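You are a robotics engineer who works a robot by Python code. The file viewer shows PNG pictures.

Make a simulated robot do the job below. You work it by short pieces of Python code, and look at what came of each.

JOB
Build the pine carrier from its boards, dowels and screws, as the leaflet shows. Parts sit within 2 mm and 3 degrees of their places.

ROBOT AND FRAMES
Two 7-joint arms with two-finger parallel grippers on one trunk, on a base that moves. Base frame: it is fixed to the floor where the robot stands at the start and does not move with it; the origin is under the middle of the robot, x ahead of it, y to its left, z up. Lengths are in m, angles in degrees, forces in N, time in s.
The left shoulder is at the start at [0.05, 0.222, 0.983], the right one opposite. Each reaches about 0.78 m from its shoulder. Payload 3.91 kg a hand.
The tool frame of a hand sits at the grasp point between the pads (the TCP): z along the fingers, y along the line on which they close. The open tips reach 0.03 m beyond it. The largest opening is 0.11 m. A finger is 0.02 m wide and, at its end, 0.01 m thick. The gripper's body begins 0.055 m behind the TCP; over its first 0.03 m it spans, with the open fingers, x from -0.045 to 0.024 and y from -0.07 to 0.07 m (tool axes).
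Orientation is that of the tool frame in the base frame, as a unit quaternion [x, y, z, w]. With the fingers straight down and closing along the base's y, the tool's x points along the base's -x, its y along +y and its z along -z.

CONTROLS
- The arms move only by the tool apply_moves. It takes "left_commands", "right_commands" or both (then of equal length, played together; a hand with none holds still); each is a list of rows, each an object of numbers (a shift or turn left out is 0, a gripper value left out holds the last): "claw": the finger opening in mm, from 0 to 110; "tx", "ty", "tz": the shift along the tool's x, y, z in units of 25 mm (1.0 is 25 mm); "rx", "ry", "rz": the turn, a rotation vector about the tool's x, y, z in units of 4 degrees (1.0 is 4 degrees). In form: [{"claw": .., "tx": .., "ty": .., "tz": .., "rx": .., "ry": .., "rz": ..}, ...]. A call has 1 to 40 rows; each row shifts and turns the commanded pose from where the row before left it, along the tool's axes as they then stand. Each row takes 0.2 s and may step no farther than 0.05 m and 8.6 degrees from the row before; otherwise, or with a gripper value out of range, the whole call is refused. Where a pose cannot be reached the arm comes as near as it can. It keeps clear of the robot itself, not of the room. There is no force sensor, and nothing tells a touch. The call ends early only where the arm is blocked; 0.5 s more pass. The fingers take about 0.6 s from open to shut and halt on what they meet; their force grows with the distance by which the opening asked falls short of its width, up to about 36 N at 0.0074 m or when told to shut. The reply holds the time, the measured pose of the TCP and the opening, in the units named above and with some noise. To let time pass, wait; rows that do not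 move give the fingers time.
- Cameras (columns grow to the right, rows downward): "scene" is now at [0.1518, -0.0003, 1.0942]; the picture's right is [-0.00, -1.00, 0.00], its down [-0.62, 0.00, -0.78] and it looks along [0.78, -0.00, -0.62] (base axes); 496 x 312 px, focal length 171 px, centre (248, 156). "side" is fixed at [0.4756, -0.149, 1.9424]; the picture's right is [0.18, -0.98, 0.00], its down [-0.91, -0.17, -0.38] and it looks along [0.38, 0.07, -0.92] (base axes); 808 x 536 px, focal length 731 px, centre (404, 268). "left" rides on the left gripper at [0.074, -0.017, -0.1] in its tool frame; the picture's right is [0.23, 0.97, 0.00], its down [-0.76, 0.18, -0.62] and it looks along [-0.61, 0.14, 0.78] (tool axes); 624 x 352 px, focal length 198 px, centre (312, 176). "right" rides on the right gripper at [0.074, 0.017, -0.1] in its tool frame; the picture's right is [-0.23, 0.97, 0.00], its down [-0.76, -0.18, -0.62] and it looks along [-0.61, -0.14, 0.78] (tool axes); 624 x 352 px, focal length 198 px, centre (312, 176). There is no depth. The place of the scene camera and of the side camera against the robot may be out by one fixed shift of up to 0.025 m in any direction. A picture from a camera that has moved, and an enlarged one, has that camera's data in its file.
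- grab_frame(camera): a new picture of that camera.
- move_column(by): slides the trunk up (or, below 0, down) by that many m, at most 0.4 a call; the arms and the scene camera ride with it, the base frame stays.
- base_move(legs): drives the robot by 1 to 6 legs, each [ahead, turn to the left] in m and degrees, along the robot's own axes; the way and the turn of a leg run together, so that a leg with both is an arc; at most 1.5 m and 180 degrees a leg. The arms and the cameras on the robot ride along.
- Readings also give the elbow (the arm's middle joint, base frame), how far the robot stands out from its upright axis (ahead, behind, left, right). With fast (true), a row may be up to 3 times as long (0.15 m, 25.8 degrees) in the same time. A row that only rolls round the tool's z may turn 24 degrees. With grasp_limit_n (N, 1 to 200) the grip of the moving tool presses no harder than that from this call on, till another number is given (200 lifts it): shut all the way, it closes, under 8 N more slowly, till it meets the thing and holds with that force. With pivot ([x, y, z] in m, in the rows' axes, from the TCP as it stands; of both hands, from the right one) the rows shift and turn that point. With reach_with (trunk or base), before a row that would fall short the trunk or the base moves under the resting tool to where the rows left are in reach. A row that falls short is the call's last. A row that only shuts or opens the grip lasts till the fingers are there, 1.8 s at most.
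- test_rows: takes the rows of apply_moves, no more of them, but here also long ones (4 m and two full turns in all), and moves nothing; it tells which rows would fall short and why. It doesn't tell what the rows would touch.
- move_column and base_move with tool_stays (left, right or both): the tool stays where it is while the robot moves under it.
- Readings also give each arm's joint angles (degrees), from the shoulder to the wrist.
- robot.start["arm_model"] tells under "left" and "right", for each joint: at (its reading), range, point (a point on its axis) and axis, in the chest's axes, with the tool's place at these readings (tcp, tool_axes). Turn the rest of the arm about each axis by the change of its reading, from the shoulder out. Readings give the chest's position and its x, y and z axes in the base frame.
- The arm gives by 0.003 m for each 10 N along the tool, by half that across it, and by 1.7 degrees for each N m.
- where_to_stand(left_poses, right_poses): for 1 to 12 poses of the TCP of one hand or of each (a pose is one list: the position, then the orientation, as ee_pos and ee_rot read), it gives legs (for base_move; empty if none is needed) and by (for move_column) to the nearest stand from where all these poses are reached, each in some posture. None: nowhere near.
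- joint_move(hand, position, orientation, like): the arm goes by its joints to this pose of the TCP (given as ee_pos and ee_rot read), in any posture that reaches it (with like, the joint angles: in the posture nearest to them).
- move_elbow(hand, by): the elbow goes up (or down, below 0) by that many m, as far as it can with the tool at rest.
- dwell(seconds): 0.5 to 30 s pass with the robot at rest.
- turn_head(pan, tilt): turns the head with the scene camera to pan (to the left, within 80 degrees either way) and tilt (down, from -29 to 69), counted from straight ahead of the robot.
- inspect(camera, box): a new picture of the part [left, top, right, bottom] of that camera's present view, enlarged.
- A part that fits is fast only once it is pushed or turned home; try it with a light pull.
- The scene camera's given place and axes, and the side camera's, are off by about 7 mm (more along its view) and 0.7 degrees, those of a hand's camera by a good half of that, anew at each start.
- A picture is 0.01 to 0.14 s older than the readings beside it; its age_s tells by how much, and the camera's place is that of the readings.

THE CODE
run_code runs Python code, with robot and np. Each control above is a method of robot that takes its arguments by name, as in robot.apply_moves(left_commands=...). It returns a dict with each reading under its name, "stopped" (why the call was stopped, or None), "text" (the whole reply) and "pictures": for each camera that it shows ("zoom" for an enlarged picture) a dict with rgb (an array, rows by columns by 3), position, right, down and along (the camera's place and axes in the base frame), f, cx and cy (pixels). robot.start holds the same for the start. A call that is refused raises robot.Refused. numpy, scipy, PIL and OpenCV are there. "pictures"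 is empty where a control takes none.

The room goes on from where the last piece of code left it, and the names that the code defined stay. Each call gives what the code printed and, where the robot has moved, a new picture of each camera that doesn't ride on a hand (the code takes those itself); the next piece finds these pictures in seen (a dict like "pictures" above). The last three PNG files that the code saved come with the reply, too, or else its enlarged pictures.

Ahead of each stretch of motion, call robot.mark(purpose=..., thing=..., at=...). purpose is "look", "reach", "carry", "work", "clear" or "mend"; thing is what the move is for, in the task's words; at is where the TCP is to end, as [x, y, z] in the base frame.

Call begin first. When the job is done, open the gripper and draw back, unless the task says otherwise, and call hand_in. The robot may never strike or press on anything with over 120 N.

Request:
begin()

```text
The code runs in /workdir/runs/start0.
clock: 0.0
left_ee_pos: [0.4595, 0.079, 1.0625]
left_ee_rot: [0.0, 1.0, -0.001, 0.0]
left_gripper_width: 0.1099
left_joint angles: [118.3, 16.1, -81.0, 66.9, 110.3, -115.2, 57.6]
left_elbow: [0.3024, 0.2853, 1.1234]
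right_ee_pos: [0.3772, -0.2428, 1.1393]
right_ee_rot: [-0.001, 1.0, 0.0, 0.0]
right_gripper_width: 0.1102
right_joint angles: [-18.5, 146.7, 47.8, 78.9, -38.2, 108.8, -148.1]
right_elbow: [0.1426, -0.3745, 1.225]
trunk travel left (down, up): [-0.225, 0.257]
robot x, y, heading: [0.0025, -0.0002, -0.0]
stands out: [0.506, 0.293, 0.353, 0.448]
chest position: [-0.0015, 0.0002, 0.9826]
chest axes: [[1.0, 0.0, 0.0], [0.0, 1.0, 0.0], [0.0, 0.0, 1.0]]
head pan, tilt: [-0.1, 38.6]
at 0 s; pictures: scene, side
```

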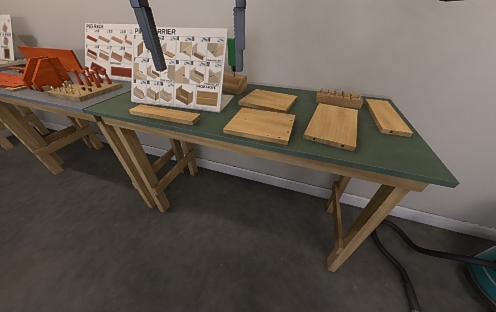

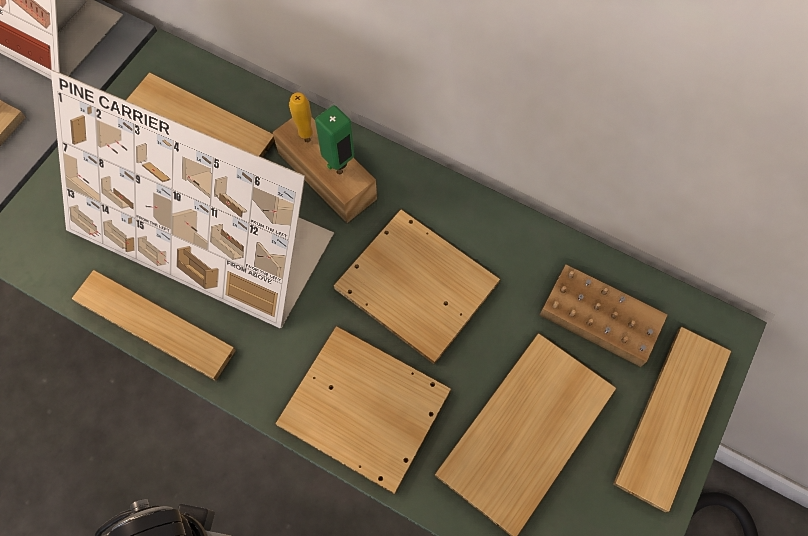

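```python
import json, os
from PIL import Image
print(robot.start.keys())
print(robot.start['text'])
print(json.dumps(robot.start['arm_model'],default=lambda o:np.array(o).tolist()))
for k,v in robot.start['pictures'].items():
    print(k,{a:(b if a!='rgb' else b.shape) for a,b in v.items()})
r=robot.inspect(camera='side',box=[40,60,320,340])
print(r['text'])
print({a:(b if a!='rgb' else b.shape) for a,b in r['pictures']['zoom'].items()})
```

```text
dict_keys(['stopped', 'text', 'clock', 'left_ee_pos', 'left_ee_rot', 'left_gripper_width', 'left_joint angles', 'left_elbow', 'right_ee_pos', 'right_ee_rot', 'right_gripper_width', 'right_joint angles', 'right_elbow', 'trunk travel left (down, up)', 'robot x, y, heading', 'stands out', 'chest position', 'chest axes', 'head pan, tilt', 'pictures', 'arm_model'])
clock: 0.0
left_ee_pos: [0.4595, 0.079, 1.0625]
left_ee_rot: [0.0, 1.0, -0.001, 0.0]
left_gripper_width: 0.1099
left_joint angles: [118.3, 16.1, -81.0, 66.9, 110.3, -115.2, 57.6]
left_elbow: [0.3024, 0.2853, 1.1234]
right_ee_pos: [0.3772, -0.2428, 1.1393]
right_ee_rot: [-0.001, 1.0, 0.0, 0.0]
right_gripper_width: 0.1102
right_joint angles: [-18.5, 146.7, 47.8, 78.9, -38.2, 108.8, -148.1]
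right_elbow: [0.1426, -0.3745, 1.225]
trunk travel left (down, up): [-0.225, 0.257]
robot x, y, heading: [0.0025, -0.0002, -0.0]
stands out: [0.506, 0.293, 0.353, 0.448]
chest position: [-0.0015, 0.0002, 0.9826]
chest axes: [[1.0, 0.0, 0.0], [0.0, 1.0, 0.0], [0.0, 0.0, 1.0]]
head pan, tilt: [-0.1, 38.6]
{"left": {"at": [118.31, 16.09, -80.98, 66.9, 110.32, -115.17, 57.61], "range": [[-66.0, 170.0], [-23.0, 147.0], [-147.0, 147.0], [2.0, 144.0], [-164.0, 164.0], [-115.0, 115.0], [-172.0, 172.0]], "point": [[0.05, 0.1578, 0.0], [0.05, 0.2222, 0.0], [0.1255, 0.247, 0.0407], [0.3051, 0.2858, 0.141], [0.364, 0.2279, 0.1864], [0.459, 0.0782, 0.2697], [0.459, 0.0782, 0.2147]], "axis": [[0.0, -1.0, 0.0], [-0.4743, 0.0, 0.8804], [-0.8459, -0.2772, -0.4557], [0.5067, -0.1506, -0.8489], [-0.4852, 0.7641, -0.4252], [-0.8443, -0.5359, 0.0002], [0.0002, 0.0, 1.0]], "slides": [false, false, false, false, false, false, false], "tcp": [0.459, 0.0782, 0.0797], "tool_axes": [[-1.0, -0.0003, 0.0002], [-0.0003, 1.0, 0.0], [-0.0002, 0.0, -1.0]]}, "right": {"at": [-18.48, 146.67, 47.76, 78.86, -38.17, 108.82, -148.06], "range": [[-66.0, 170.0], [-23.0, 147.0], [-147.0, 147.0], [2.0, 144.0], [-164.0, 164.0], [-115.0, 115.0], [-172.0, 172.0]], "point": [[0.05, -0.1578, 0.0], [0.05, -0.2222, 0.0], [0.0736, -0.2713, 0.0707], [0.1442, -0.3734, 0.2393], [0.2204, -0.3404, 0.2839], [0.3777, -0.2424, 0.3471], [0.3777, -0.2424, 0.2921]], "axis": [[0.0, -1.0, 0.0], [-0.9484, 0.0, 0.317], [0.2649, -0.5495, 0.7924], [-0.585, 0.5617, 0.585], [0.8033, 0.5007, 0.3226], [-0.529, 0.8486, 0.0001], [0.0, 0.0001, -1.0]], "slides": [false, false, false, false, false, false, false], "tcp": [0.3777, -0.2423, 0.1571], "tool_axes": [[-1.0, 0.0, 0.0], [0.0, 1.0, 0.0001], [0.0, 0.0001, -1.0]]}}
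scene {'position': array([ 1.5180e-01, -3.0000e-04,  1.0942e+00]), 'right': array([-0.0026, -1.    ,  0.    ]), 'down': array([-0.6244,  0.0016, -0.7811]), 'along': array([ 0.7811, -0.002 , -0.6244]), 'f': 170.8, 'cx': 248.0, 'cy': 156.0, 'age_s': 0.109, 'rgb': (312, 496, 3)}
right {'position': array([ 0.304 , -0.2248,  1.2399]), 'right': array([2.268e-01, 9.739e-01, 7.000e-04]), 'down': array([ 0.7617, -0.1777,  0.6231]), 'along': array([ 0.607 , -0.1408, -0.7822]), 'f': 198.4, 'cx': 312.0, 'cy': 176.0, 'age_s': 0.103, 'rgb': (352, 624, 3)}
left {'position': array([0.3847, 0.0635, 1.1628]), 'right': array([-2.269e-01,  9.739e-01,  3.000e-04]), 'down': array([0.7611, 0.1771, 0.6239]), 'along': array([ 0.6077,  0.1418, -0.7815]), 'f': 198.4, 'cx': 312.0, 'cy': 176.0, 'age_s': 0.112, 'rgb': (352, 624, 3)}
side {'position': array([ 0.4756, -0.149 ,  1.9424]), 'right': array([ 0.1808, -0.9835,  0.    ]), 'down': array([-0.9084, -0.167 , -0.3832]), 'along': array([ 0.3769,  0.0693, -0.9237]), 'f': 731.4, 'cx': 404.0, 'cy': 268.0, 'age_s': 0.119, 'rgb': (536, 808, 3)}
1.91 times; it has an f, cx and cy of its own
{'position': array([ 0.4756, -0.149 ,  1.9424]), 'right': array([ 0.1808, -0.9835,  0.    ]), 'down': array([-0.9084, -0.167 , -0.3832]), 'along': array([ 0.3769,  0.0693, -0.9237]), 'f': 1400.2, 'cx': 773.4, 'cy': 398.2, 'age_s': 0.119, 'rgb': (536, 808, 3)}
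at 0 s; pictures: 002_zoom.png
```

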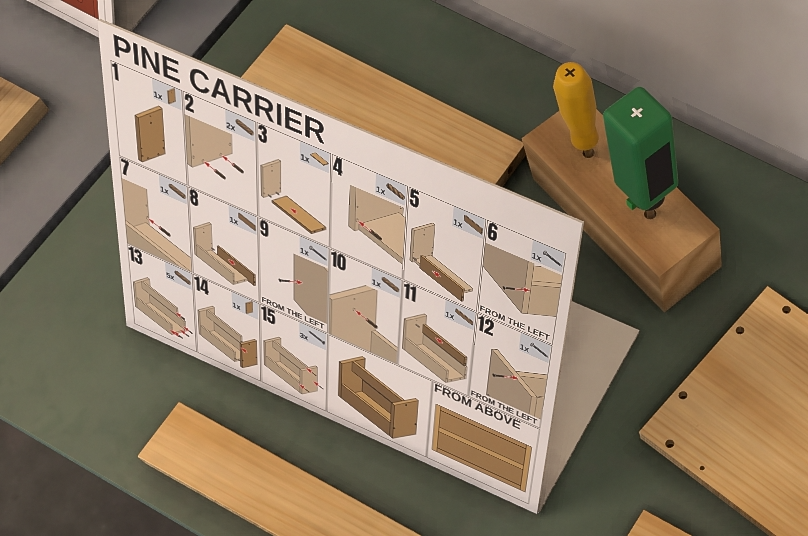

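```python
import cv2
def mosaic(cam, box, k=6):
    # returns enlarged mosaic of box at k times
    base=robot.grab_frame(camera=cam)['pictures'][cam]
    H,W=base['rgb'].shape[:2]
    l,t,rr,b=box
    out=np.zeros((int((b-t)*k),int((rr-l)*k),3),np.float32); wt=np.zeros(out.shape[:2],np.float32)
    w=W/k;h=H/k
    xs=np.arange(l,rr,w-6);ys=np.arange(t,b,h-6)
    for y in ys:
        for x in xs:
            x0=min(x,W-w);y0=min(y,H-h)
            z=robot.inspect(camera=cam,box=[x0,y0,x0+w,y0+h])['pictures']['zoom']
            s=z['f']/base['f']
            # zoom px u' = s*(u-cx)+cx' ; out px U=(u-l)*k
            A=np.array([[k/s,0,k*(base['cx']-z['cx']/s-l)],[0,k/s,k*(base['cy']-z['cy']/s-t)]])
            m=np.ones(z['rgb'].shape[:2],np.float32); m[:3]=0;m[-3:]=0;m[:,:3]=0;m[:,-3:]=0
            im=cv2.warpAffine(z['rgb'].astype(np.float32),A,out.shape[1::-1],flags=cv2.INTER_CUBIC)
            m=cv2.warpAffine(m,A,out.shape[1::-1])
            out+=im*m[...,None];wt+=m
    out=out/np.maximum(wt,1e-6)[...,None]
    d=dict(base); d['rgb']=np.clip(out,0,255).astype(np.uint8); d['f']=base['f']*k; d['cx']=(base['cx']-l)*k; d['cy']=(base['cy']-t)*k
    return d
M=mosaic('side',[40,60,320,340])
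print(M['rgb'].shape)
def z2s(p): return np.array([(p[0]-773.4)/1.9144+404,(p[1]-398.2)/1.9144+268])
src=np.array([(z2s(p)-[40,60])*6 for p in [(99,20),(584,222),(541,513),(127,325)]],np.float32)
Hh=cv2.getPerspectiveTransform(src,np.array([[0,0],[2100,0],[2100,1500],[0,1500]],np.float32))
R=cv2.warpPerspective(M['rgb'],Hh,(2100,1500),flags=cv2.INTER_CUBIC)
Image.fromarray(R).save('leaf.png')
Image.fromarray(R[150:1050,:1100]).save('leaf1.png')
Image.fromarray(R[150:1050,1000:]).save('leaf2.png')
```

```text
(1680, 1680, 3)
at 0 s; pictures: leaf1.png, leaf2.png
```

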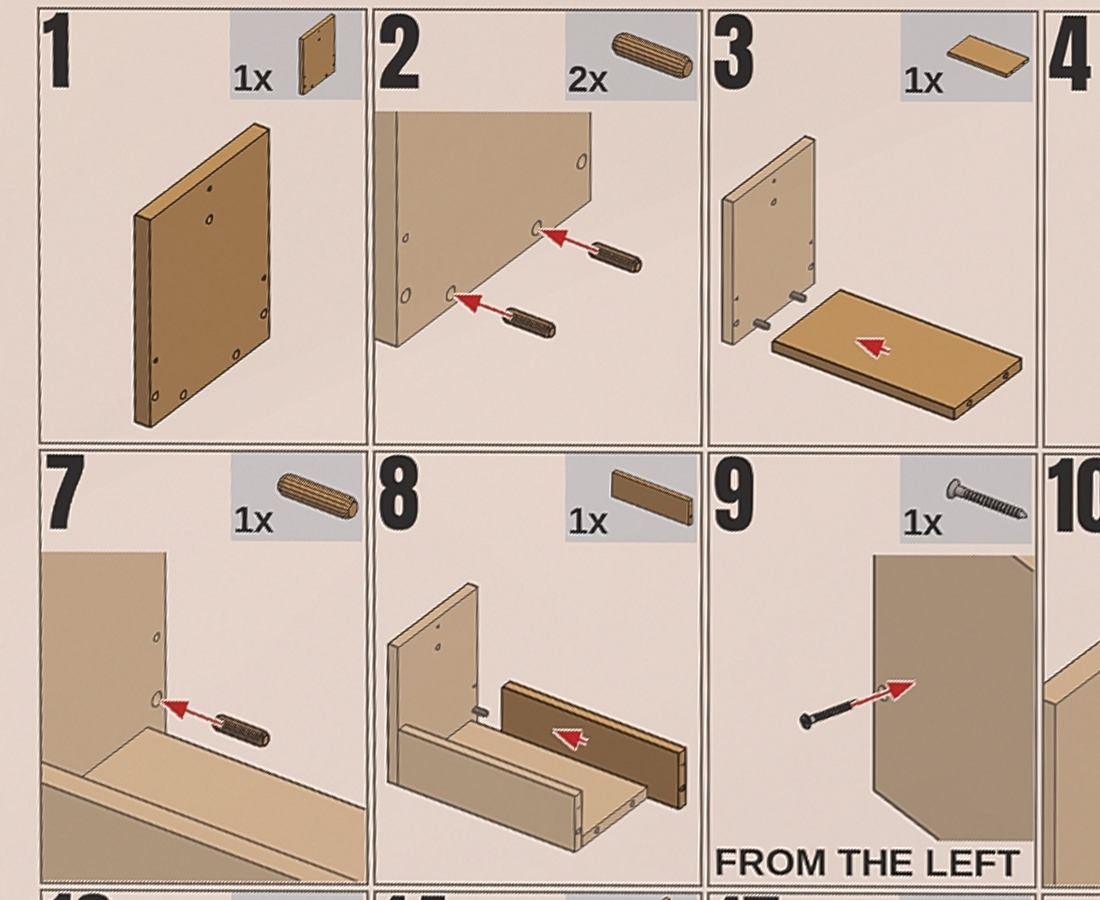

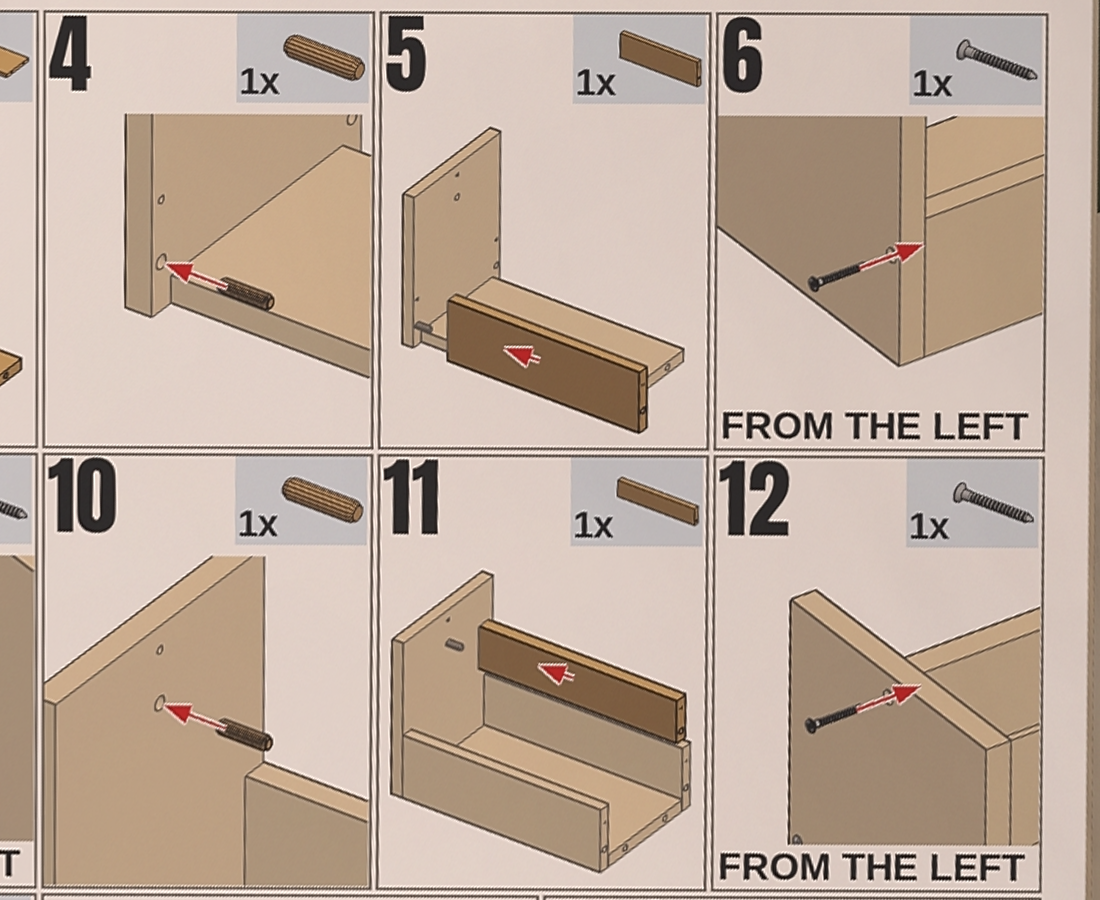

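```python
Image.fromarray(R[1020:,:1100]).resize((1650,720),Image.LANCZOS).save('leaf3.png')
Image.fromarray(R[1020:,1000:]).resize((1650,720),Image.LANCZOS).save('leaf4.png')
M2=mosaic('side',[530,250,680,380])
Image.fromarray(M2['rgb']).save('blk.png')
```

```text
at 0 s; pictures: leaf3.png, leaf4.png, blk.png
```

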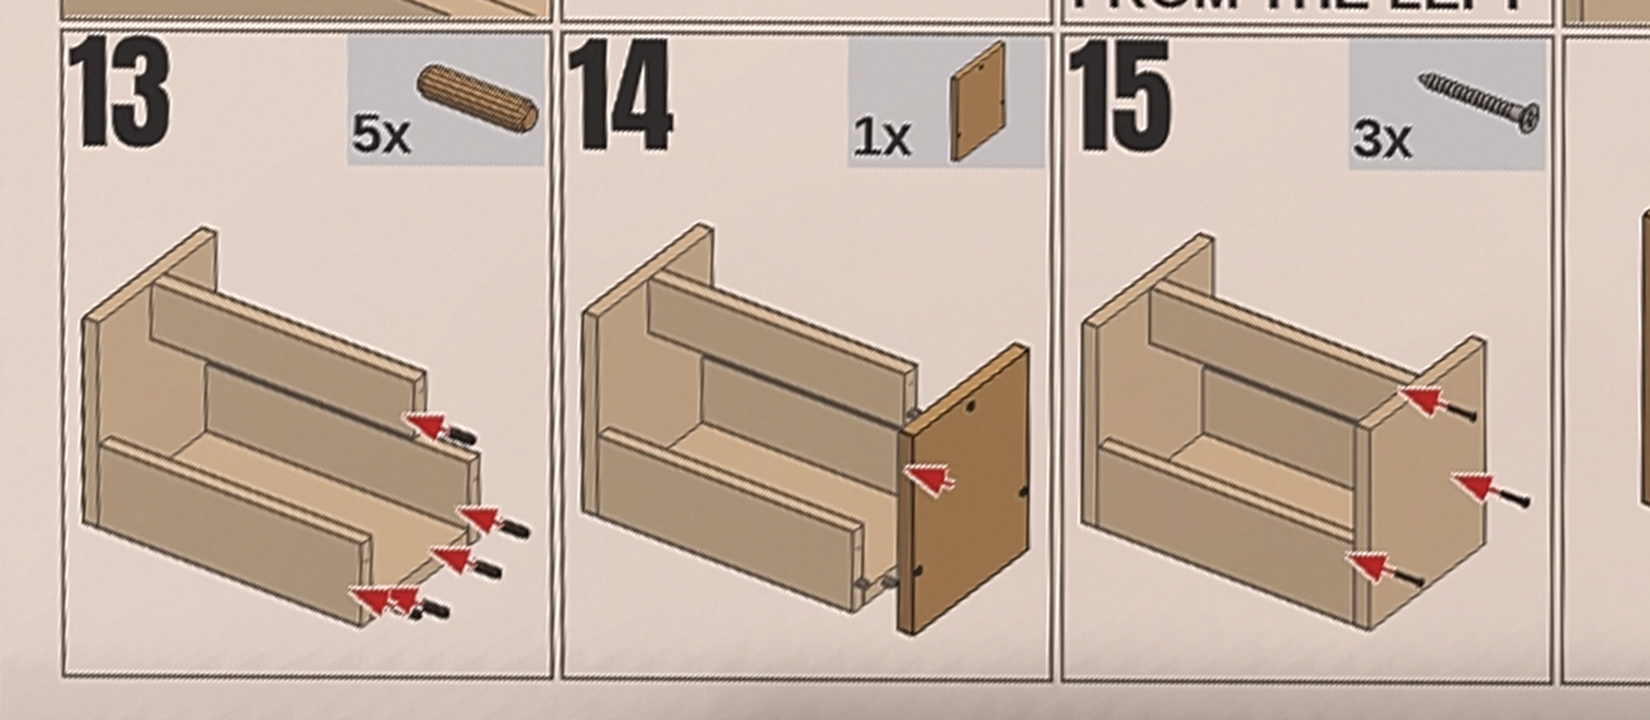

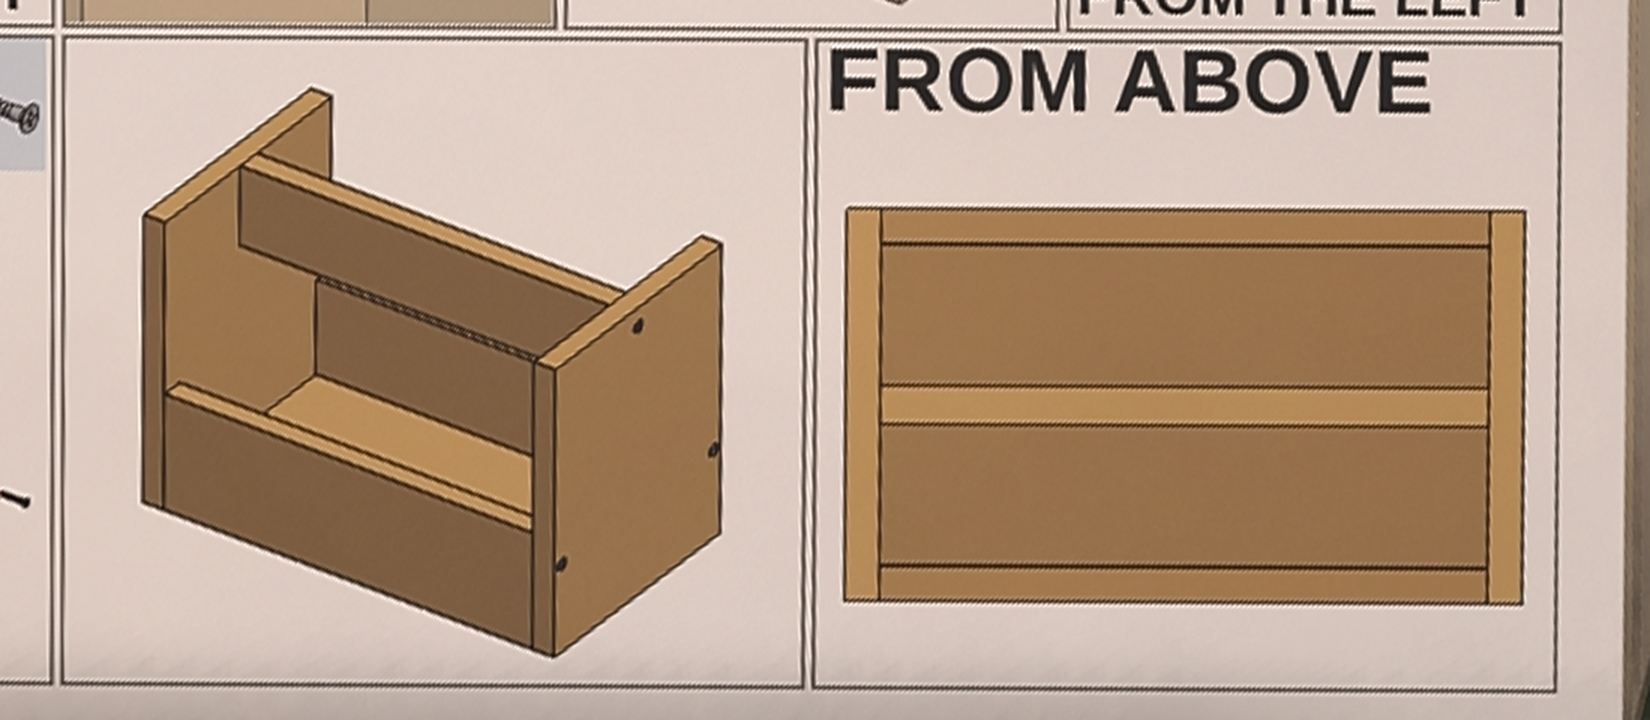

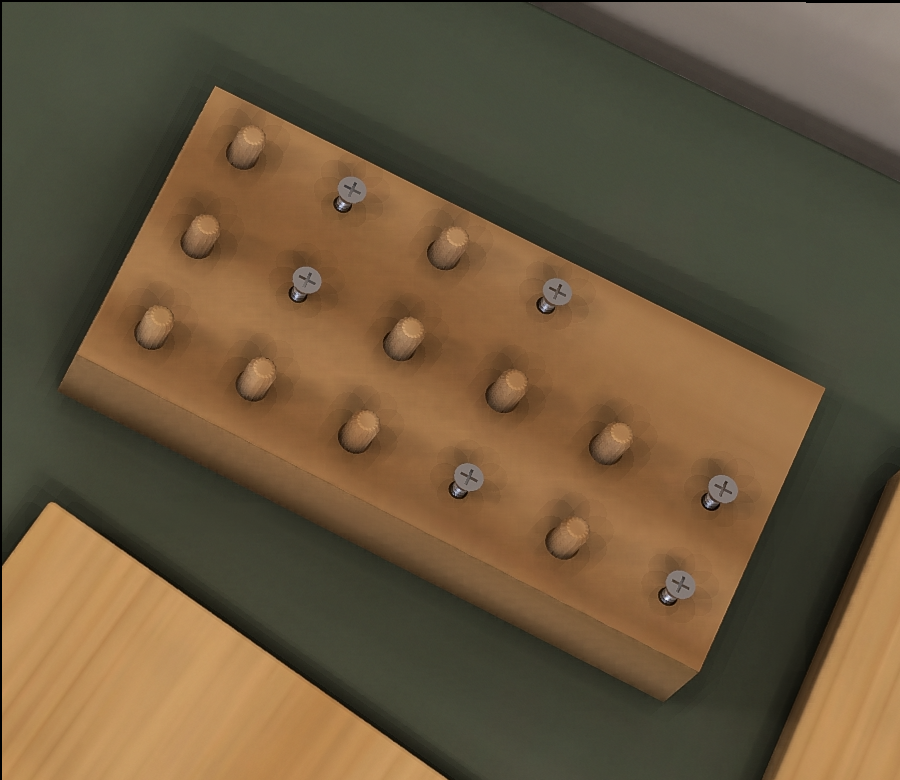

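```python
M3=mosaic('side',[250,80,400,230])
Image.fromarray(M3['rgb']).save('tools.png')
M4=mosaic('side',[265,195,515,505],k=4)
Image.fromarray(M4['rgb']).save('ends.png')
M5=mosaic('scene',[110,10,470,200],k=5)
Image.fromarray(M5['rgb']).save('scene5.png')
```

```text
at 0 s; pictures: tools.png, ends.png, scene5.png
```

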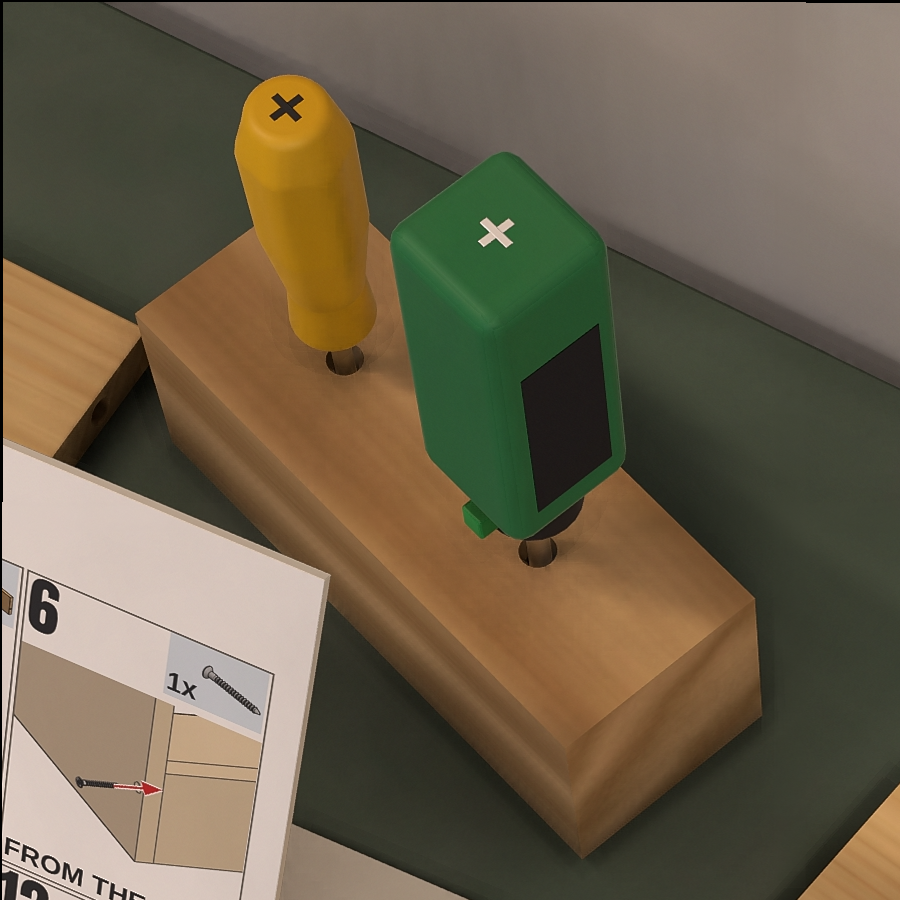

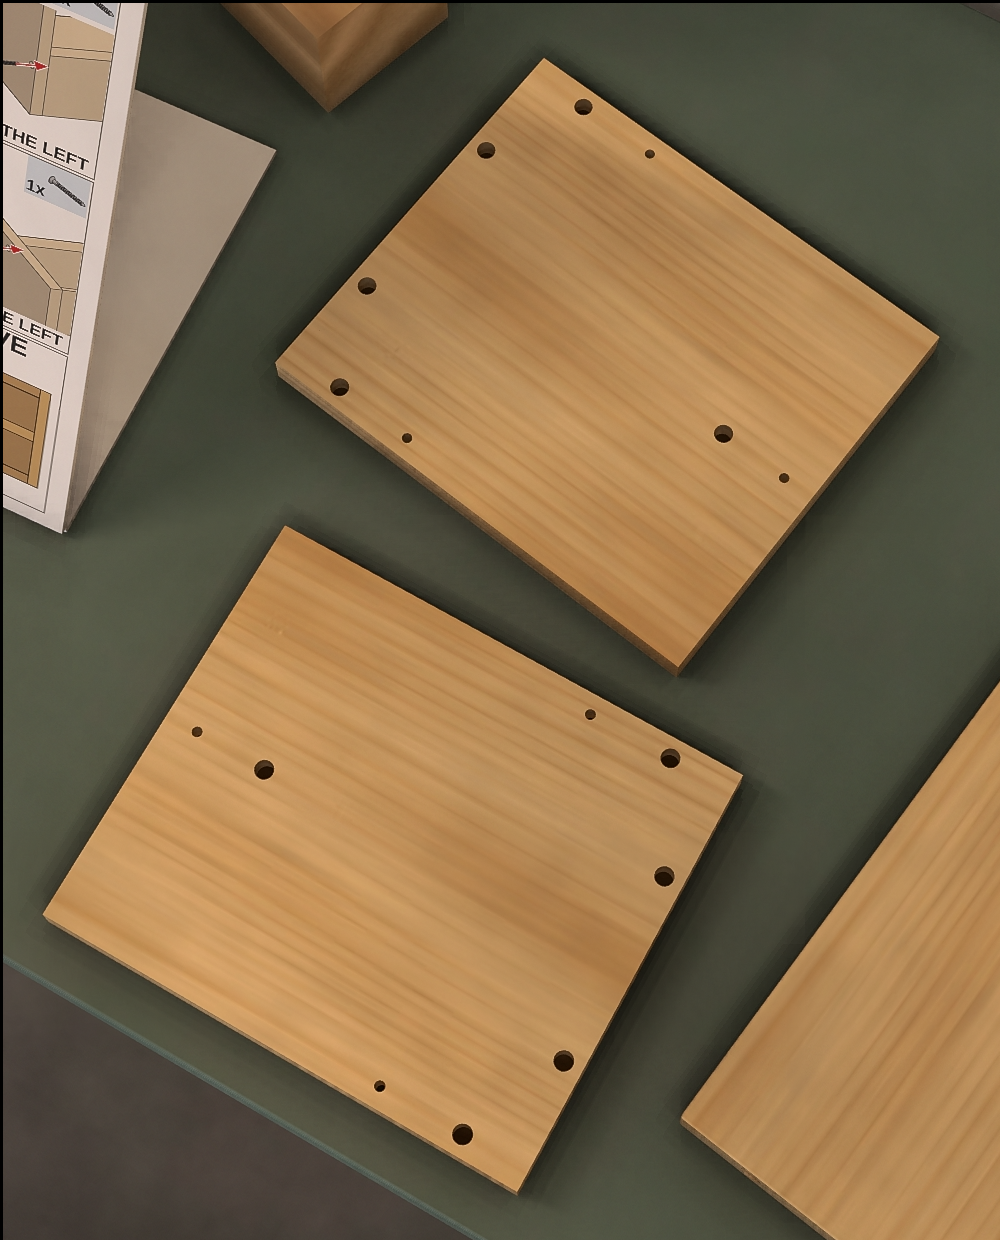

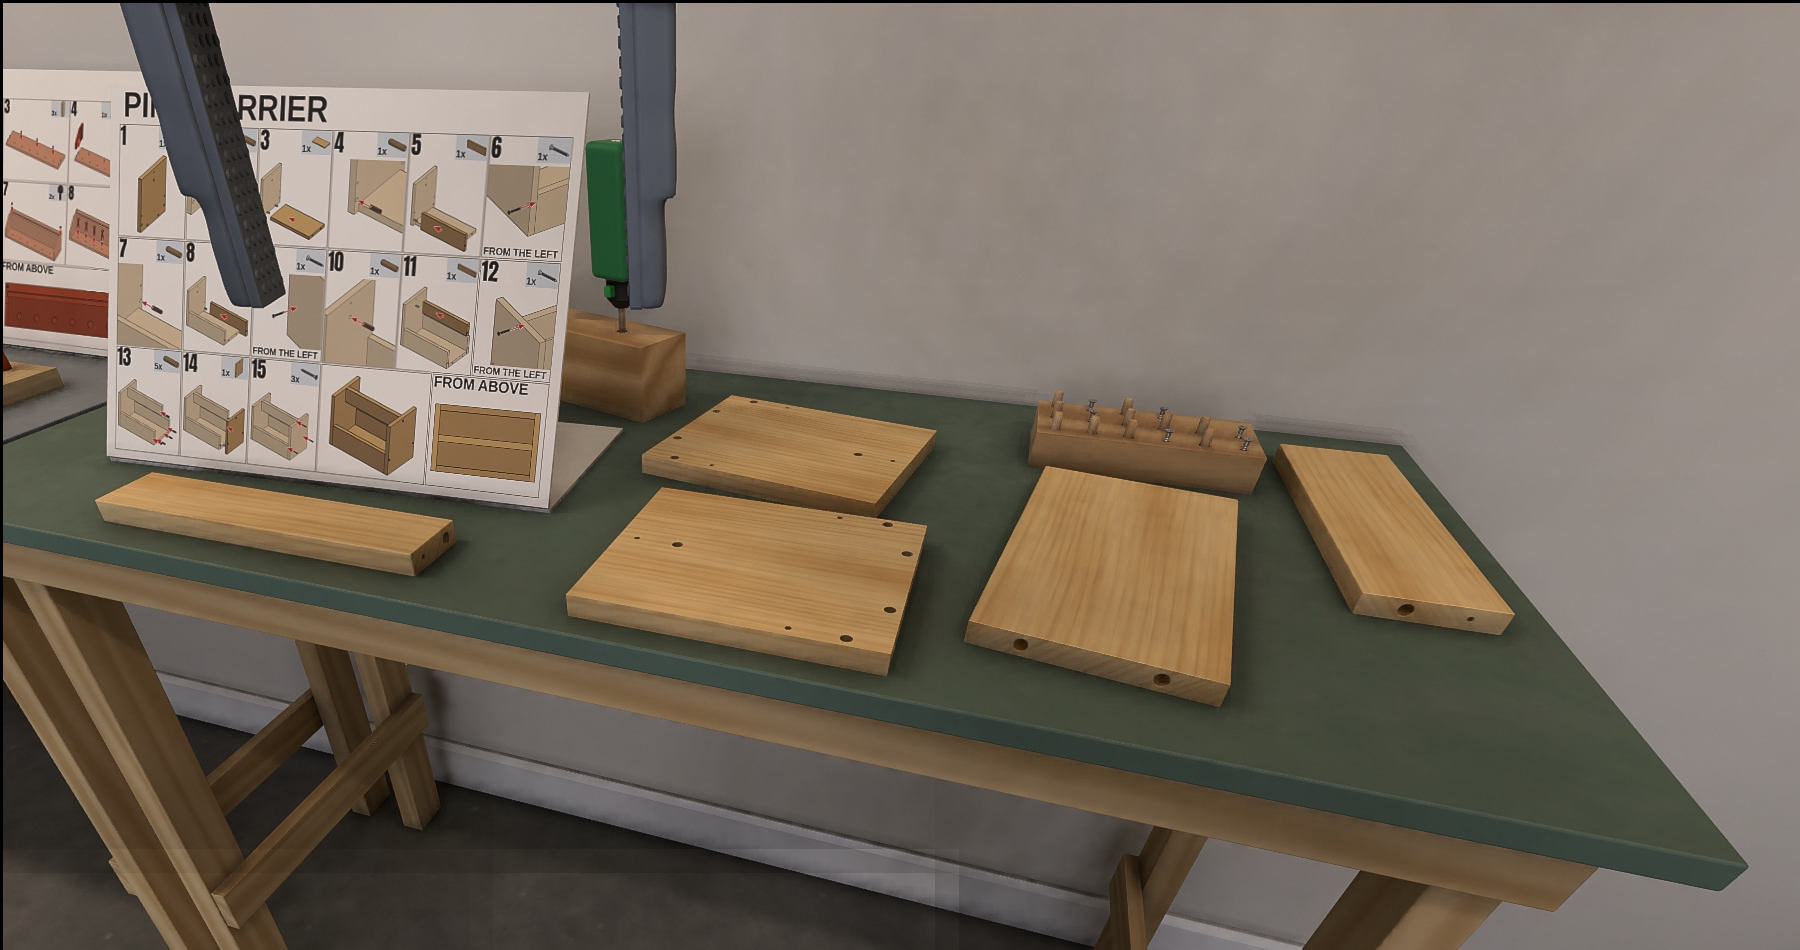

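```python
ML=mosaic('left',[0,0,624,352],k=3)
MR=mosaic('right',[0,0,624,352],k=3)
MS=mosaic('side',[0,0,808,536],k=3)
Image.fromarray(ML['rgb']).save('l.png');Image.fromarray(MR['rgb']).save('r.png');Image.fromarray(MS['rgb']).save('s.png')
```

```text
at 0 s; pictures: l.png, r.png
```

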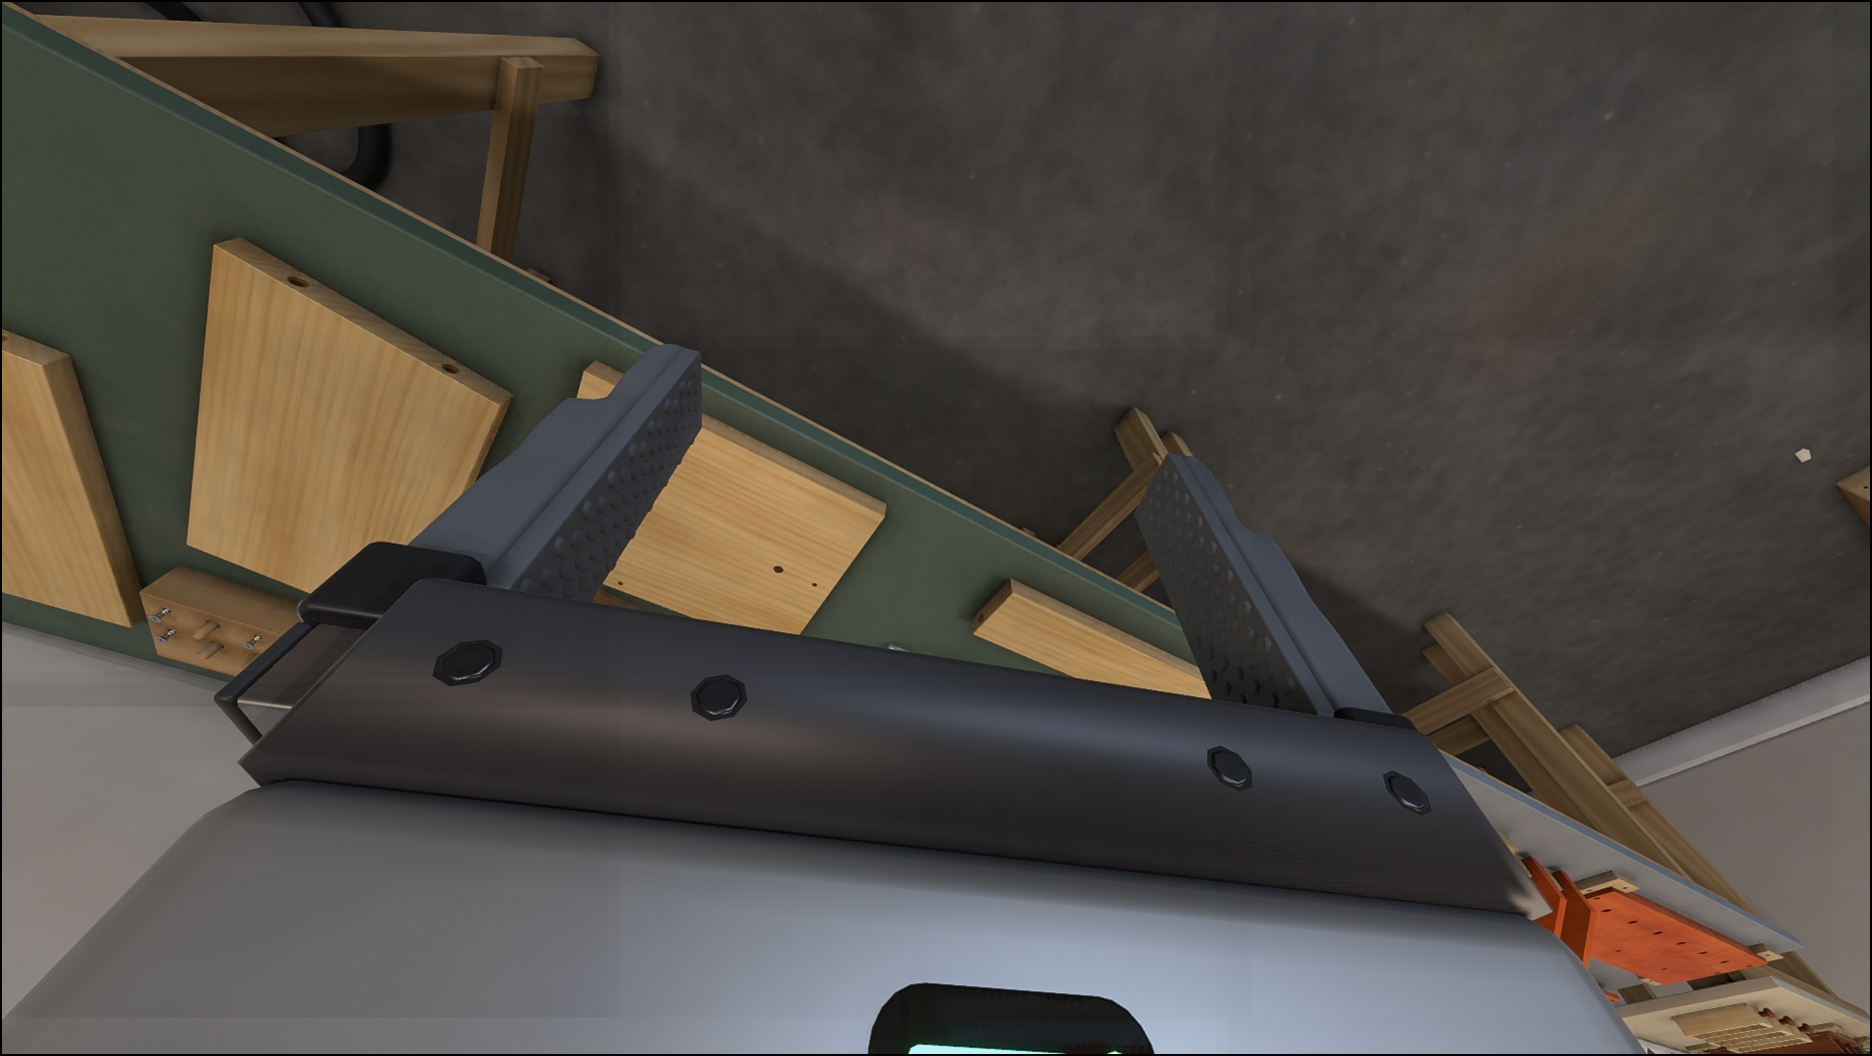

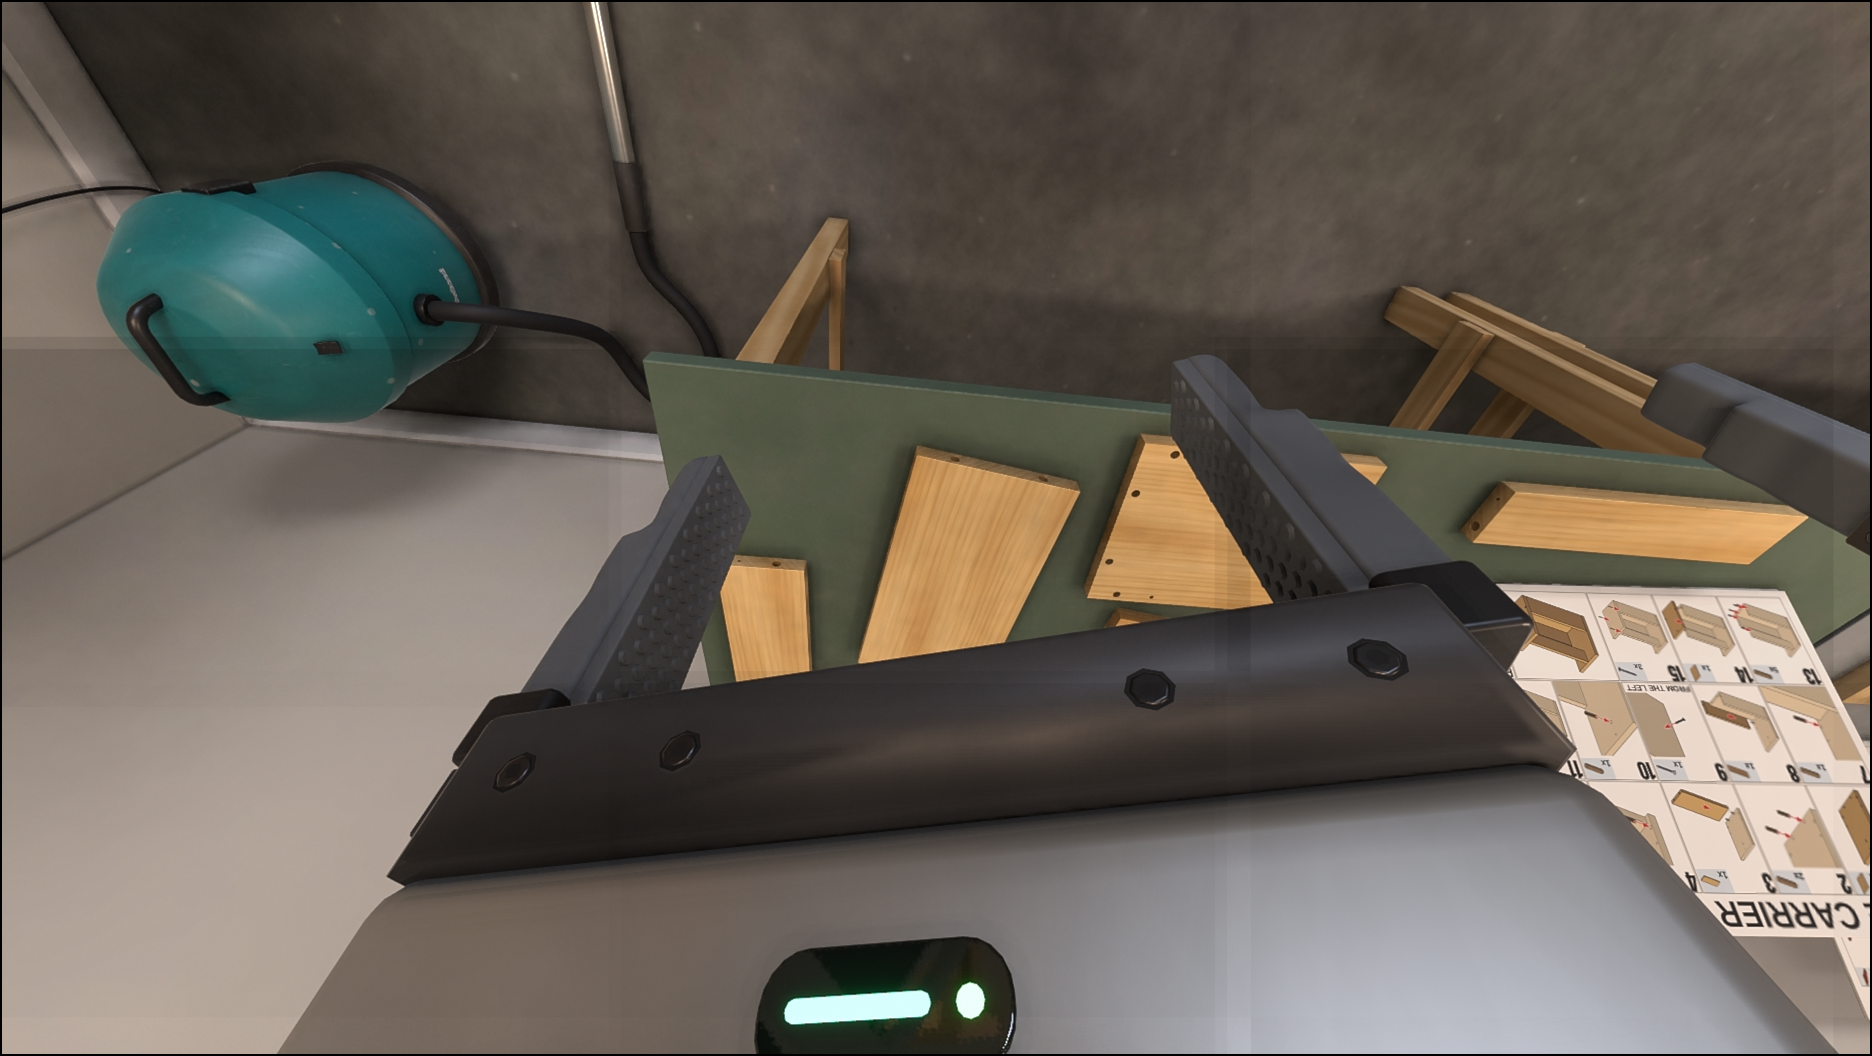

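```python
from scipy.spatial.transform import Rotation as Rot
from scipy.optimize import least_squares
np.set_printoptions(precision=4,suppress=True,linewidth=160)
def ray(c,uv):
    d=c['along']+c['right']*(uv[0]-c['cx'])/c['f']+c['down']*(uv[1]-c['cy'])/c['f']
    return d/np.linalg.norm(d)
def proj(c,P):
    d=np.asarray(P)-c['position']
    z=d@c['along']
    return np.stack([c['cx']+c['f']*(d@c['right'])/z,c['cy']+c['f']*(d@c['down'])/z],-1)
def tri(obs):
    A=np.zeros((3,3));b=np.zeros(3)
    for c,uv in obs:
        d=ray(c,uv);Pm=np.eye(3)-np.outer(d,d);A+=Pm;b+=Pm@c['position']
    X=np.linalg.solve(A,b)
    return X,[np.linalg.norm(np.cross(X-c['position'],ray(c,uv))) for c,uv in obs]
def onz(c,uv,z):
    d=ray(c,uv);return c['position']+d*(z-c['position'][2])/d[2]
pts={
'A_hdl':[(M4,(264,770)),(M5,(677,544)),(ML,(778,569))],
'A_hs':[(M4,(197,732)),(M5,(637,538)),(ML,(814,585))],
'A_b1':[(M4,(664,876)),(M5,(907,553)),(MR,(1109,561))],
'A_b2':[(M4,(563,1061)),(M5,(890,610)),(MR,(1135,493))],
'A_s1':[(M4,(670,758)),(M5,(887,524)),(MR,(1116,594))],
'A_s2':[(M4,(462,1134)),(M5,(846,638)),(MR,(1174,454))],
'A_ss1':[(M4,(590,714)),(M5,(839,517)),(MR,(1151,597)),(ML,(620,583))],
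'A_ss2':[(M4,(379,1086)),(M5,(788,628))],
'B_hdl':[(M4,(723,434)),(M5,(858,454))],
'B_s1':[(M4,(583,107)),(M5,(753,401))],
'B_s2':[(M4,(339,387)),(M5,(674,457))],
}
for k,o in pts.items():
    X,e=tri(o);X2,e2=tri(o[:2]);print(k,X,np.array(e),X2,np.array(e2))
```

```text
A_hdl [0.718  0.0112 0.816 ] [0.002  0.0041 0.005 ] [0.7159 0.0094 0.8151] [0.0018 0.0018]
A_hs [0.728  0.0404 0.8163] [0.0021 0.0042 0.0054] [0.7261 0.0386 0.8149] [0.0018 0.0018]
A_b1 [ 0.7032 -0.1516  0.8175] [0.0023 0.0048 0.0037] [ 0.7026 -0.1523  0.8149] [0.0031 0.0031]
A_b2 [ 0.6286 -0.1258  0.8161] [0.0023 0.0054 0.0047] [ 0.6274 -0.1266  0.813 ] [0.0031 0.0031]
A_s1 [ 0.7492 -0.1464  0.8177] [0.0025 0.0042 0.0034] [ 0.7486 -0.1467  0.8153] [0.0029 0.0029]
A_s2 [ 0.5961 -0.0934  0.8156] [0.0022 0.005  0.0048] [ 0.5947 -0.094   0.8127] [0.0028 0.0028]
A_ss1 [ 0.7633 -0.1113  0.8166] [0.0028 0.0051 0.0029 0.0043] [ 0.7604 -0.1126  0.8155] [0.0026 0.0026]
A_ss2 [ 0.6063 -0.0598  0.8126] [0.0026 0.0026] [ 0.6063 -0.0598  0.8126] [0.0026 0.0026]
B_hdl [ 0.8845 -0.1459  0.8173] [0.003 0.003] [ 0.8845 -0.1459  0.8173] [0.003 0.003]
B_s1 [ 1.0193 -0.0629  0.8198] [0.0023 0.0023] [ 1.0193 -0.0629  0.8198] [0.0023 0.0023]
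B_s2 [0.8767 0.0135 0.8176] [0.0019 0.0019] [0.8767 0.0135 0.8176] [0.0019 0.0019]
at 0 s; pictures: none, as the robot has not moved
```

```python
def ortho(c,z,o,ex,ey,xr,yr,res=0.001):
    # image: columns along ex, rows along -ey
    xs=np.arange(xr[0],xr[1],res);ys=np.arange(yr[1],yr[0],-res)
    X,Y=np.meshgrid(xs,ys)
    P=np.array([o[0],o[1],z])+X[...,None]*np.array(ex)+Y[...,None]*np.array(ey)
    uv=proj(c,P).astype(np.float32)-0.5
    return cv2.remap(c['rgb'],uv[...,0],uv[...,1],cv2.INTER_CUBIC)
# table edges
zt=0.80
for nm,uv in [('fl',(0,281)),('f2',(430,535)),('bl',(158,29)),('br',(766,322)),('r2',(688,535)),('l2',(0,211))]:
    print(nm,onz(MS,np.array(uv)*3,zt))
print(onz(M5,(1747,866),zt), onz(M5,(0,527),zt))
```

```text
fl [0.7959 0.5994 0.8   ]
f2 [ 0.5311 -0.1776  0.8   ]
bl [1.3525 0.5015 0.8   ]
br [ 0.9548 -0.6648  0.8   ]
r2 [ 0.5996 -0.5502  0.8   ]
l2 [0.9202 0.6505 0.8   ]
[ 0.4184 -0.4873  0.8   ] [0.7765 0.5399 0.8   ]
at 0 s; pictures: none, as the robot has not moved
```

```python
th=np.arctan2(0.7959-0.5311,0.5994+0.1776);print(np.degrees(th))
# table frame: a = ahead (into the table), l = to the left
Ta=np.array([np.cos(th),-np.sin(th),0]);Tl=np.array([np.sin(th),np.cos(th),0])
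def toT(P): P=np.asarray(P);return np.stack([P@Ta,P@Tl,P[...,2]],-1)
def frT(p): p=np.asarray(p,float);return p[...,0:1]*Ta+p[...,1:2]*Tl+p[...,2:3]*np.array([0,0,1.])
def tmap(c,z,lr=(0.95,-0.45),ar=(0.45,1.2),res=0.001,grid=0.1):
    im=ortho(c,z,(0,0),-Tl,Ta,(-lr[0],-lr[1]),ar,res).copy()
    for l in np.arange(np.ceil(lr[1]/grid)*grid,lr[0],grid):
        u=int(round((lr[0]-l)/res));cv2.line(im,(u,0),(u,im.shape[0]),(0,255,255),1);cv2.putText(im,'%.2f'%l,(u+2,12),0,0.45,(255,255,0),1)
    for a in np.arange(np.ceil(ar[0]/grid)*grid,ar[1],grid):
        v=int(round((ar[1]-a)/res));cv2.line(im,(0,v),(im.shape[1],v),(0,255,255),1);cv2.putText(im,'%.2f'%a,(2,v-2),0,0.45,(255,255,0),1)
    return im
Image.fromarray(tmap(MS,0.816)).save('map.png')
for nm,o in {'leafTR':[(M3,(330,574)),(M5,(589,92))],'leafTL':[(MS,(52*3,71*3)),(M5,(111,76))],'leafBR':[(M4,(64,533)),(M5,(549,508))],'drvtop':[(M3,(495,232)),(M5,(614,141))],'drvhole':[(M3,(538,550)),(M5,(622,330))],'tb':[(M3,(570,742)),(M5,(642,348))],'tb0':[(M3,(583,858)),(M5,(642,421))],'blk':[(M2,(699,671)),(M5,(1266,457))],'blk0':[(M2,(664,701)),(M5,(1252,493))],'screwtop':[(M2,(680,584)),(M5,(1246,439))],'dowtop':[(M2,(160,316)),(M5,(1058,412))]}.items():
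    X,e=tri(o);print(nm,toT(X),e[0])
```

```text
18.819004463695258
leafTR [0.8679 0.3733 1.0685] 0.0007881689727338761
leafTL [0.8318 0.7838 1.0753] 0.0014322590731735065
leafBR [0.7199 0.3643 0.8055] 0.001338968201024293
drvtop [0.9855 0.4048 1.03  ] 0.0010210085740842178
drvhole [0.9846 0.4059 0.8751] 0.0016885371723446587
tb [0.9385 0.3674 0.8729] 0.002222212490712472
tb0 [0.9358 0.3681 0.8051] 0.0014999811205198877
blk [ 0.9458 -0.1745  0.8319] 0.00431569214337587
blk0 [ 0.9458 -0.175   0.8011] 0.004836845284918437
screwtop [ 0.9623 -0.1598  0.8393] 0.003934337712516447
dowtop [ 0.9614 -0.0101  0.846 ] 0.0035057460681645
at 0 s; pictures: map.png
```

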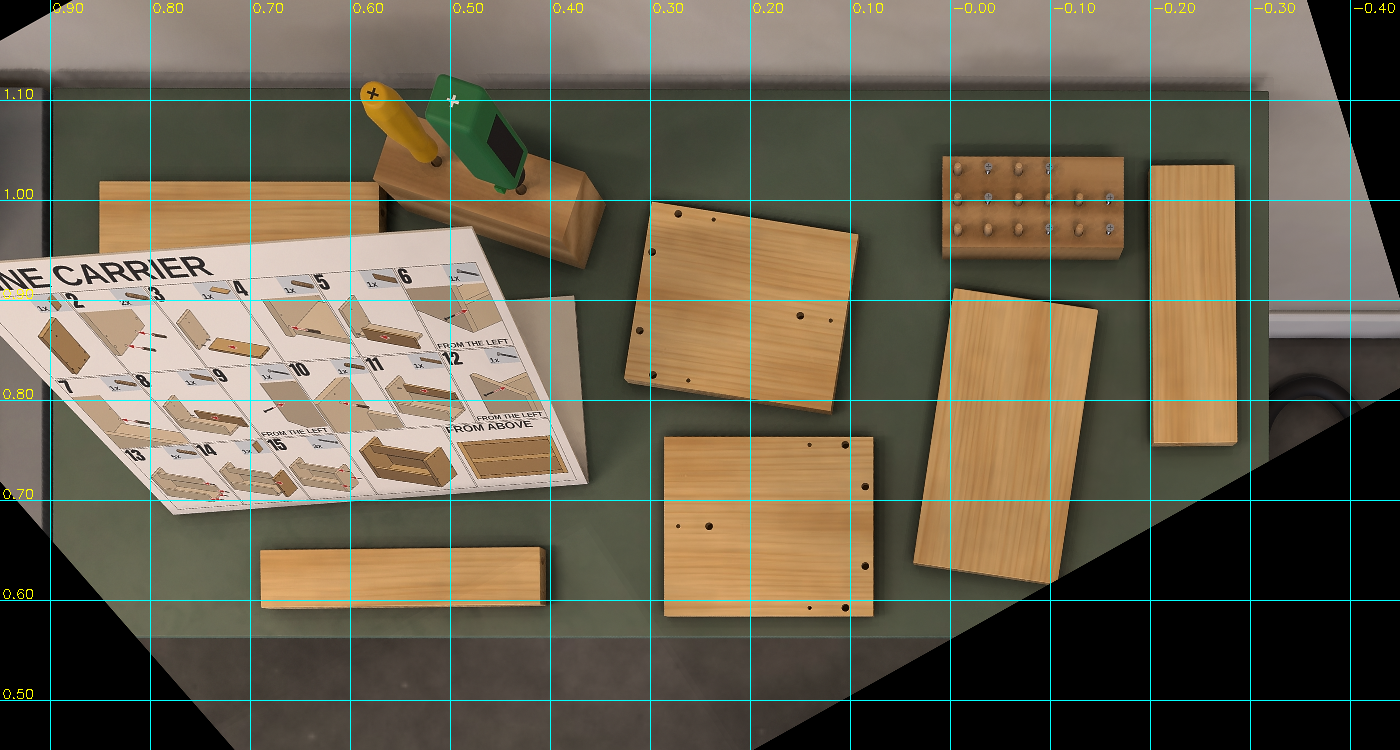

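```python
import time
r=robot.grab_frame(camera='right');print(r.keys());print(r['text'])
P=np.array([robot.grab_frame(camera='right')['pictures']['right']['position'] for i in range(10)]);print(P.std(0),P[:3])
print('R trestle foot',toT(onz(MR,(829,217),0)),toT(onz(MR,(848,220),0)),toT(onz(ML,(597,55),0)),toT(onz(ML,(597,95),0)))
print('L trestle foot',toT(onz(MR,(1403,287),0)),toT(onz(MR,(1385,318),0)),toT(onz(ML,(1135,407),0)),toT(onz(MR,(1455,292),0)))
print('hose',toT(onz(MR,(597,5),0.02)),toT(onz(MR,(640,240),0.02)))
S0=mosaic('scene',[0,0,496,312],k=3);Image.fromarray(S0['rgb']).save('sc.png')
Image.fromarray(tmap(M4,0.816,lr=(0.35,0.05),ar=(0.57,1.02),res=0.0004,grid=1)).save('map.png')
```

```text
dict_keys(['stopped', 'text', 'taken', 'pictures'])
taken
[0. 0. 0.] [[ 0.304  -0.2248  1.2399]
 [ 0.304  -0.2248  1.2399]
 [ 0.304  -0.2248  1.2399]]
R trestle foot [ 0.619  -0.2902  0.    ] [ 0.6206 -0.2547  0.    ] [ 0.62  -0.254  0.   ] [ 0.6713 -0.2427  0.    ]
L trestle foot [0.6322 0.8588 0.    ] [0.6949 0.8581 0.    ] [0.6225 0.8628 0.    ] [0.631  0.9694 0.    ]
hose [ 0.3536 -0.6396  0.02  ] [ 0.6898 -0.6434  0.02  ]
at 0 s; pictures: sc.png, map.png
```

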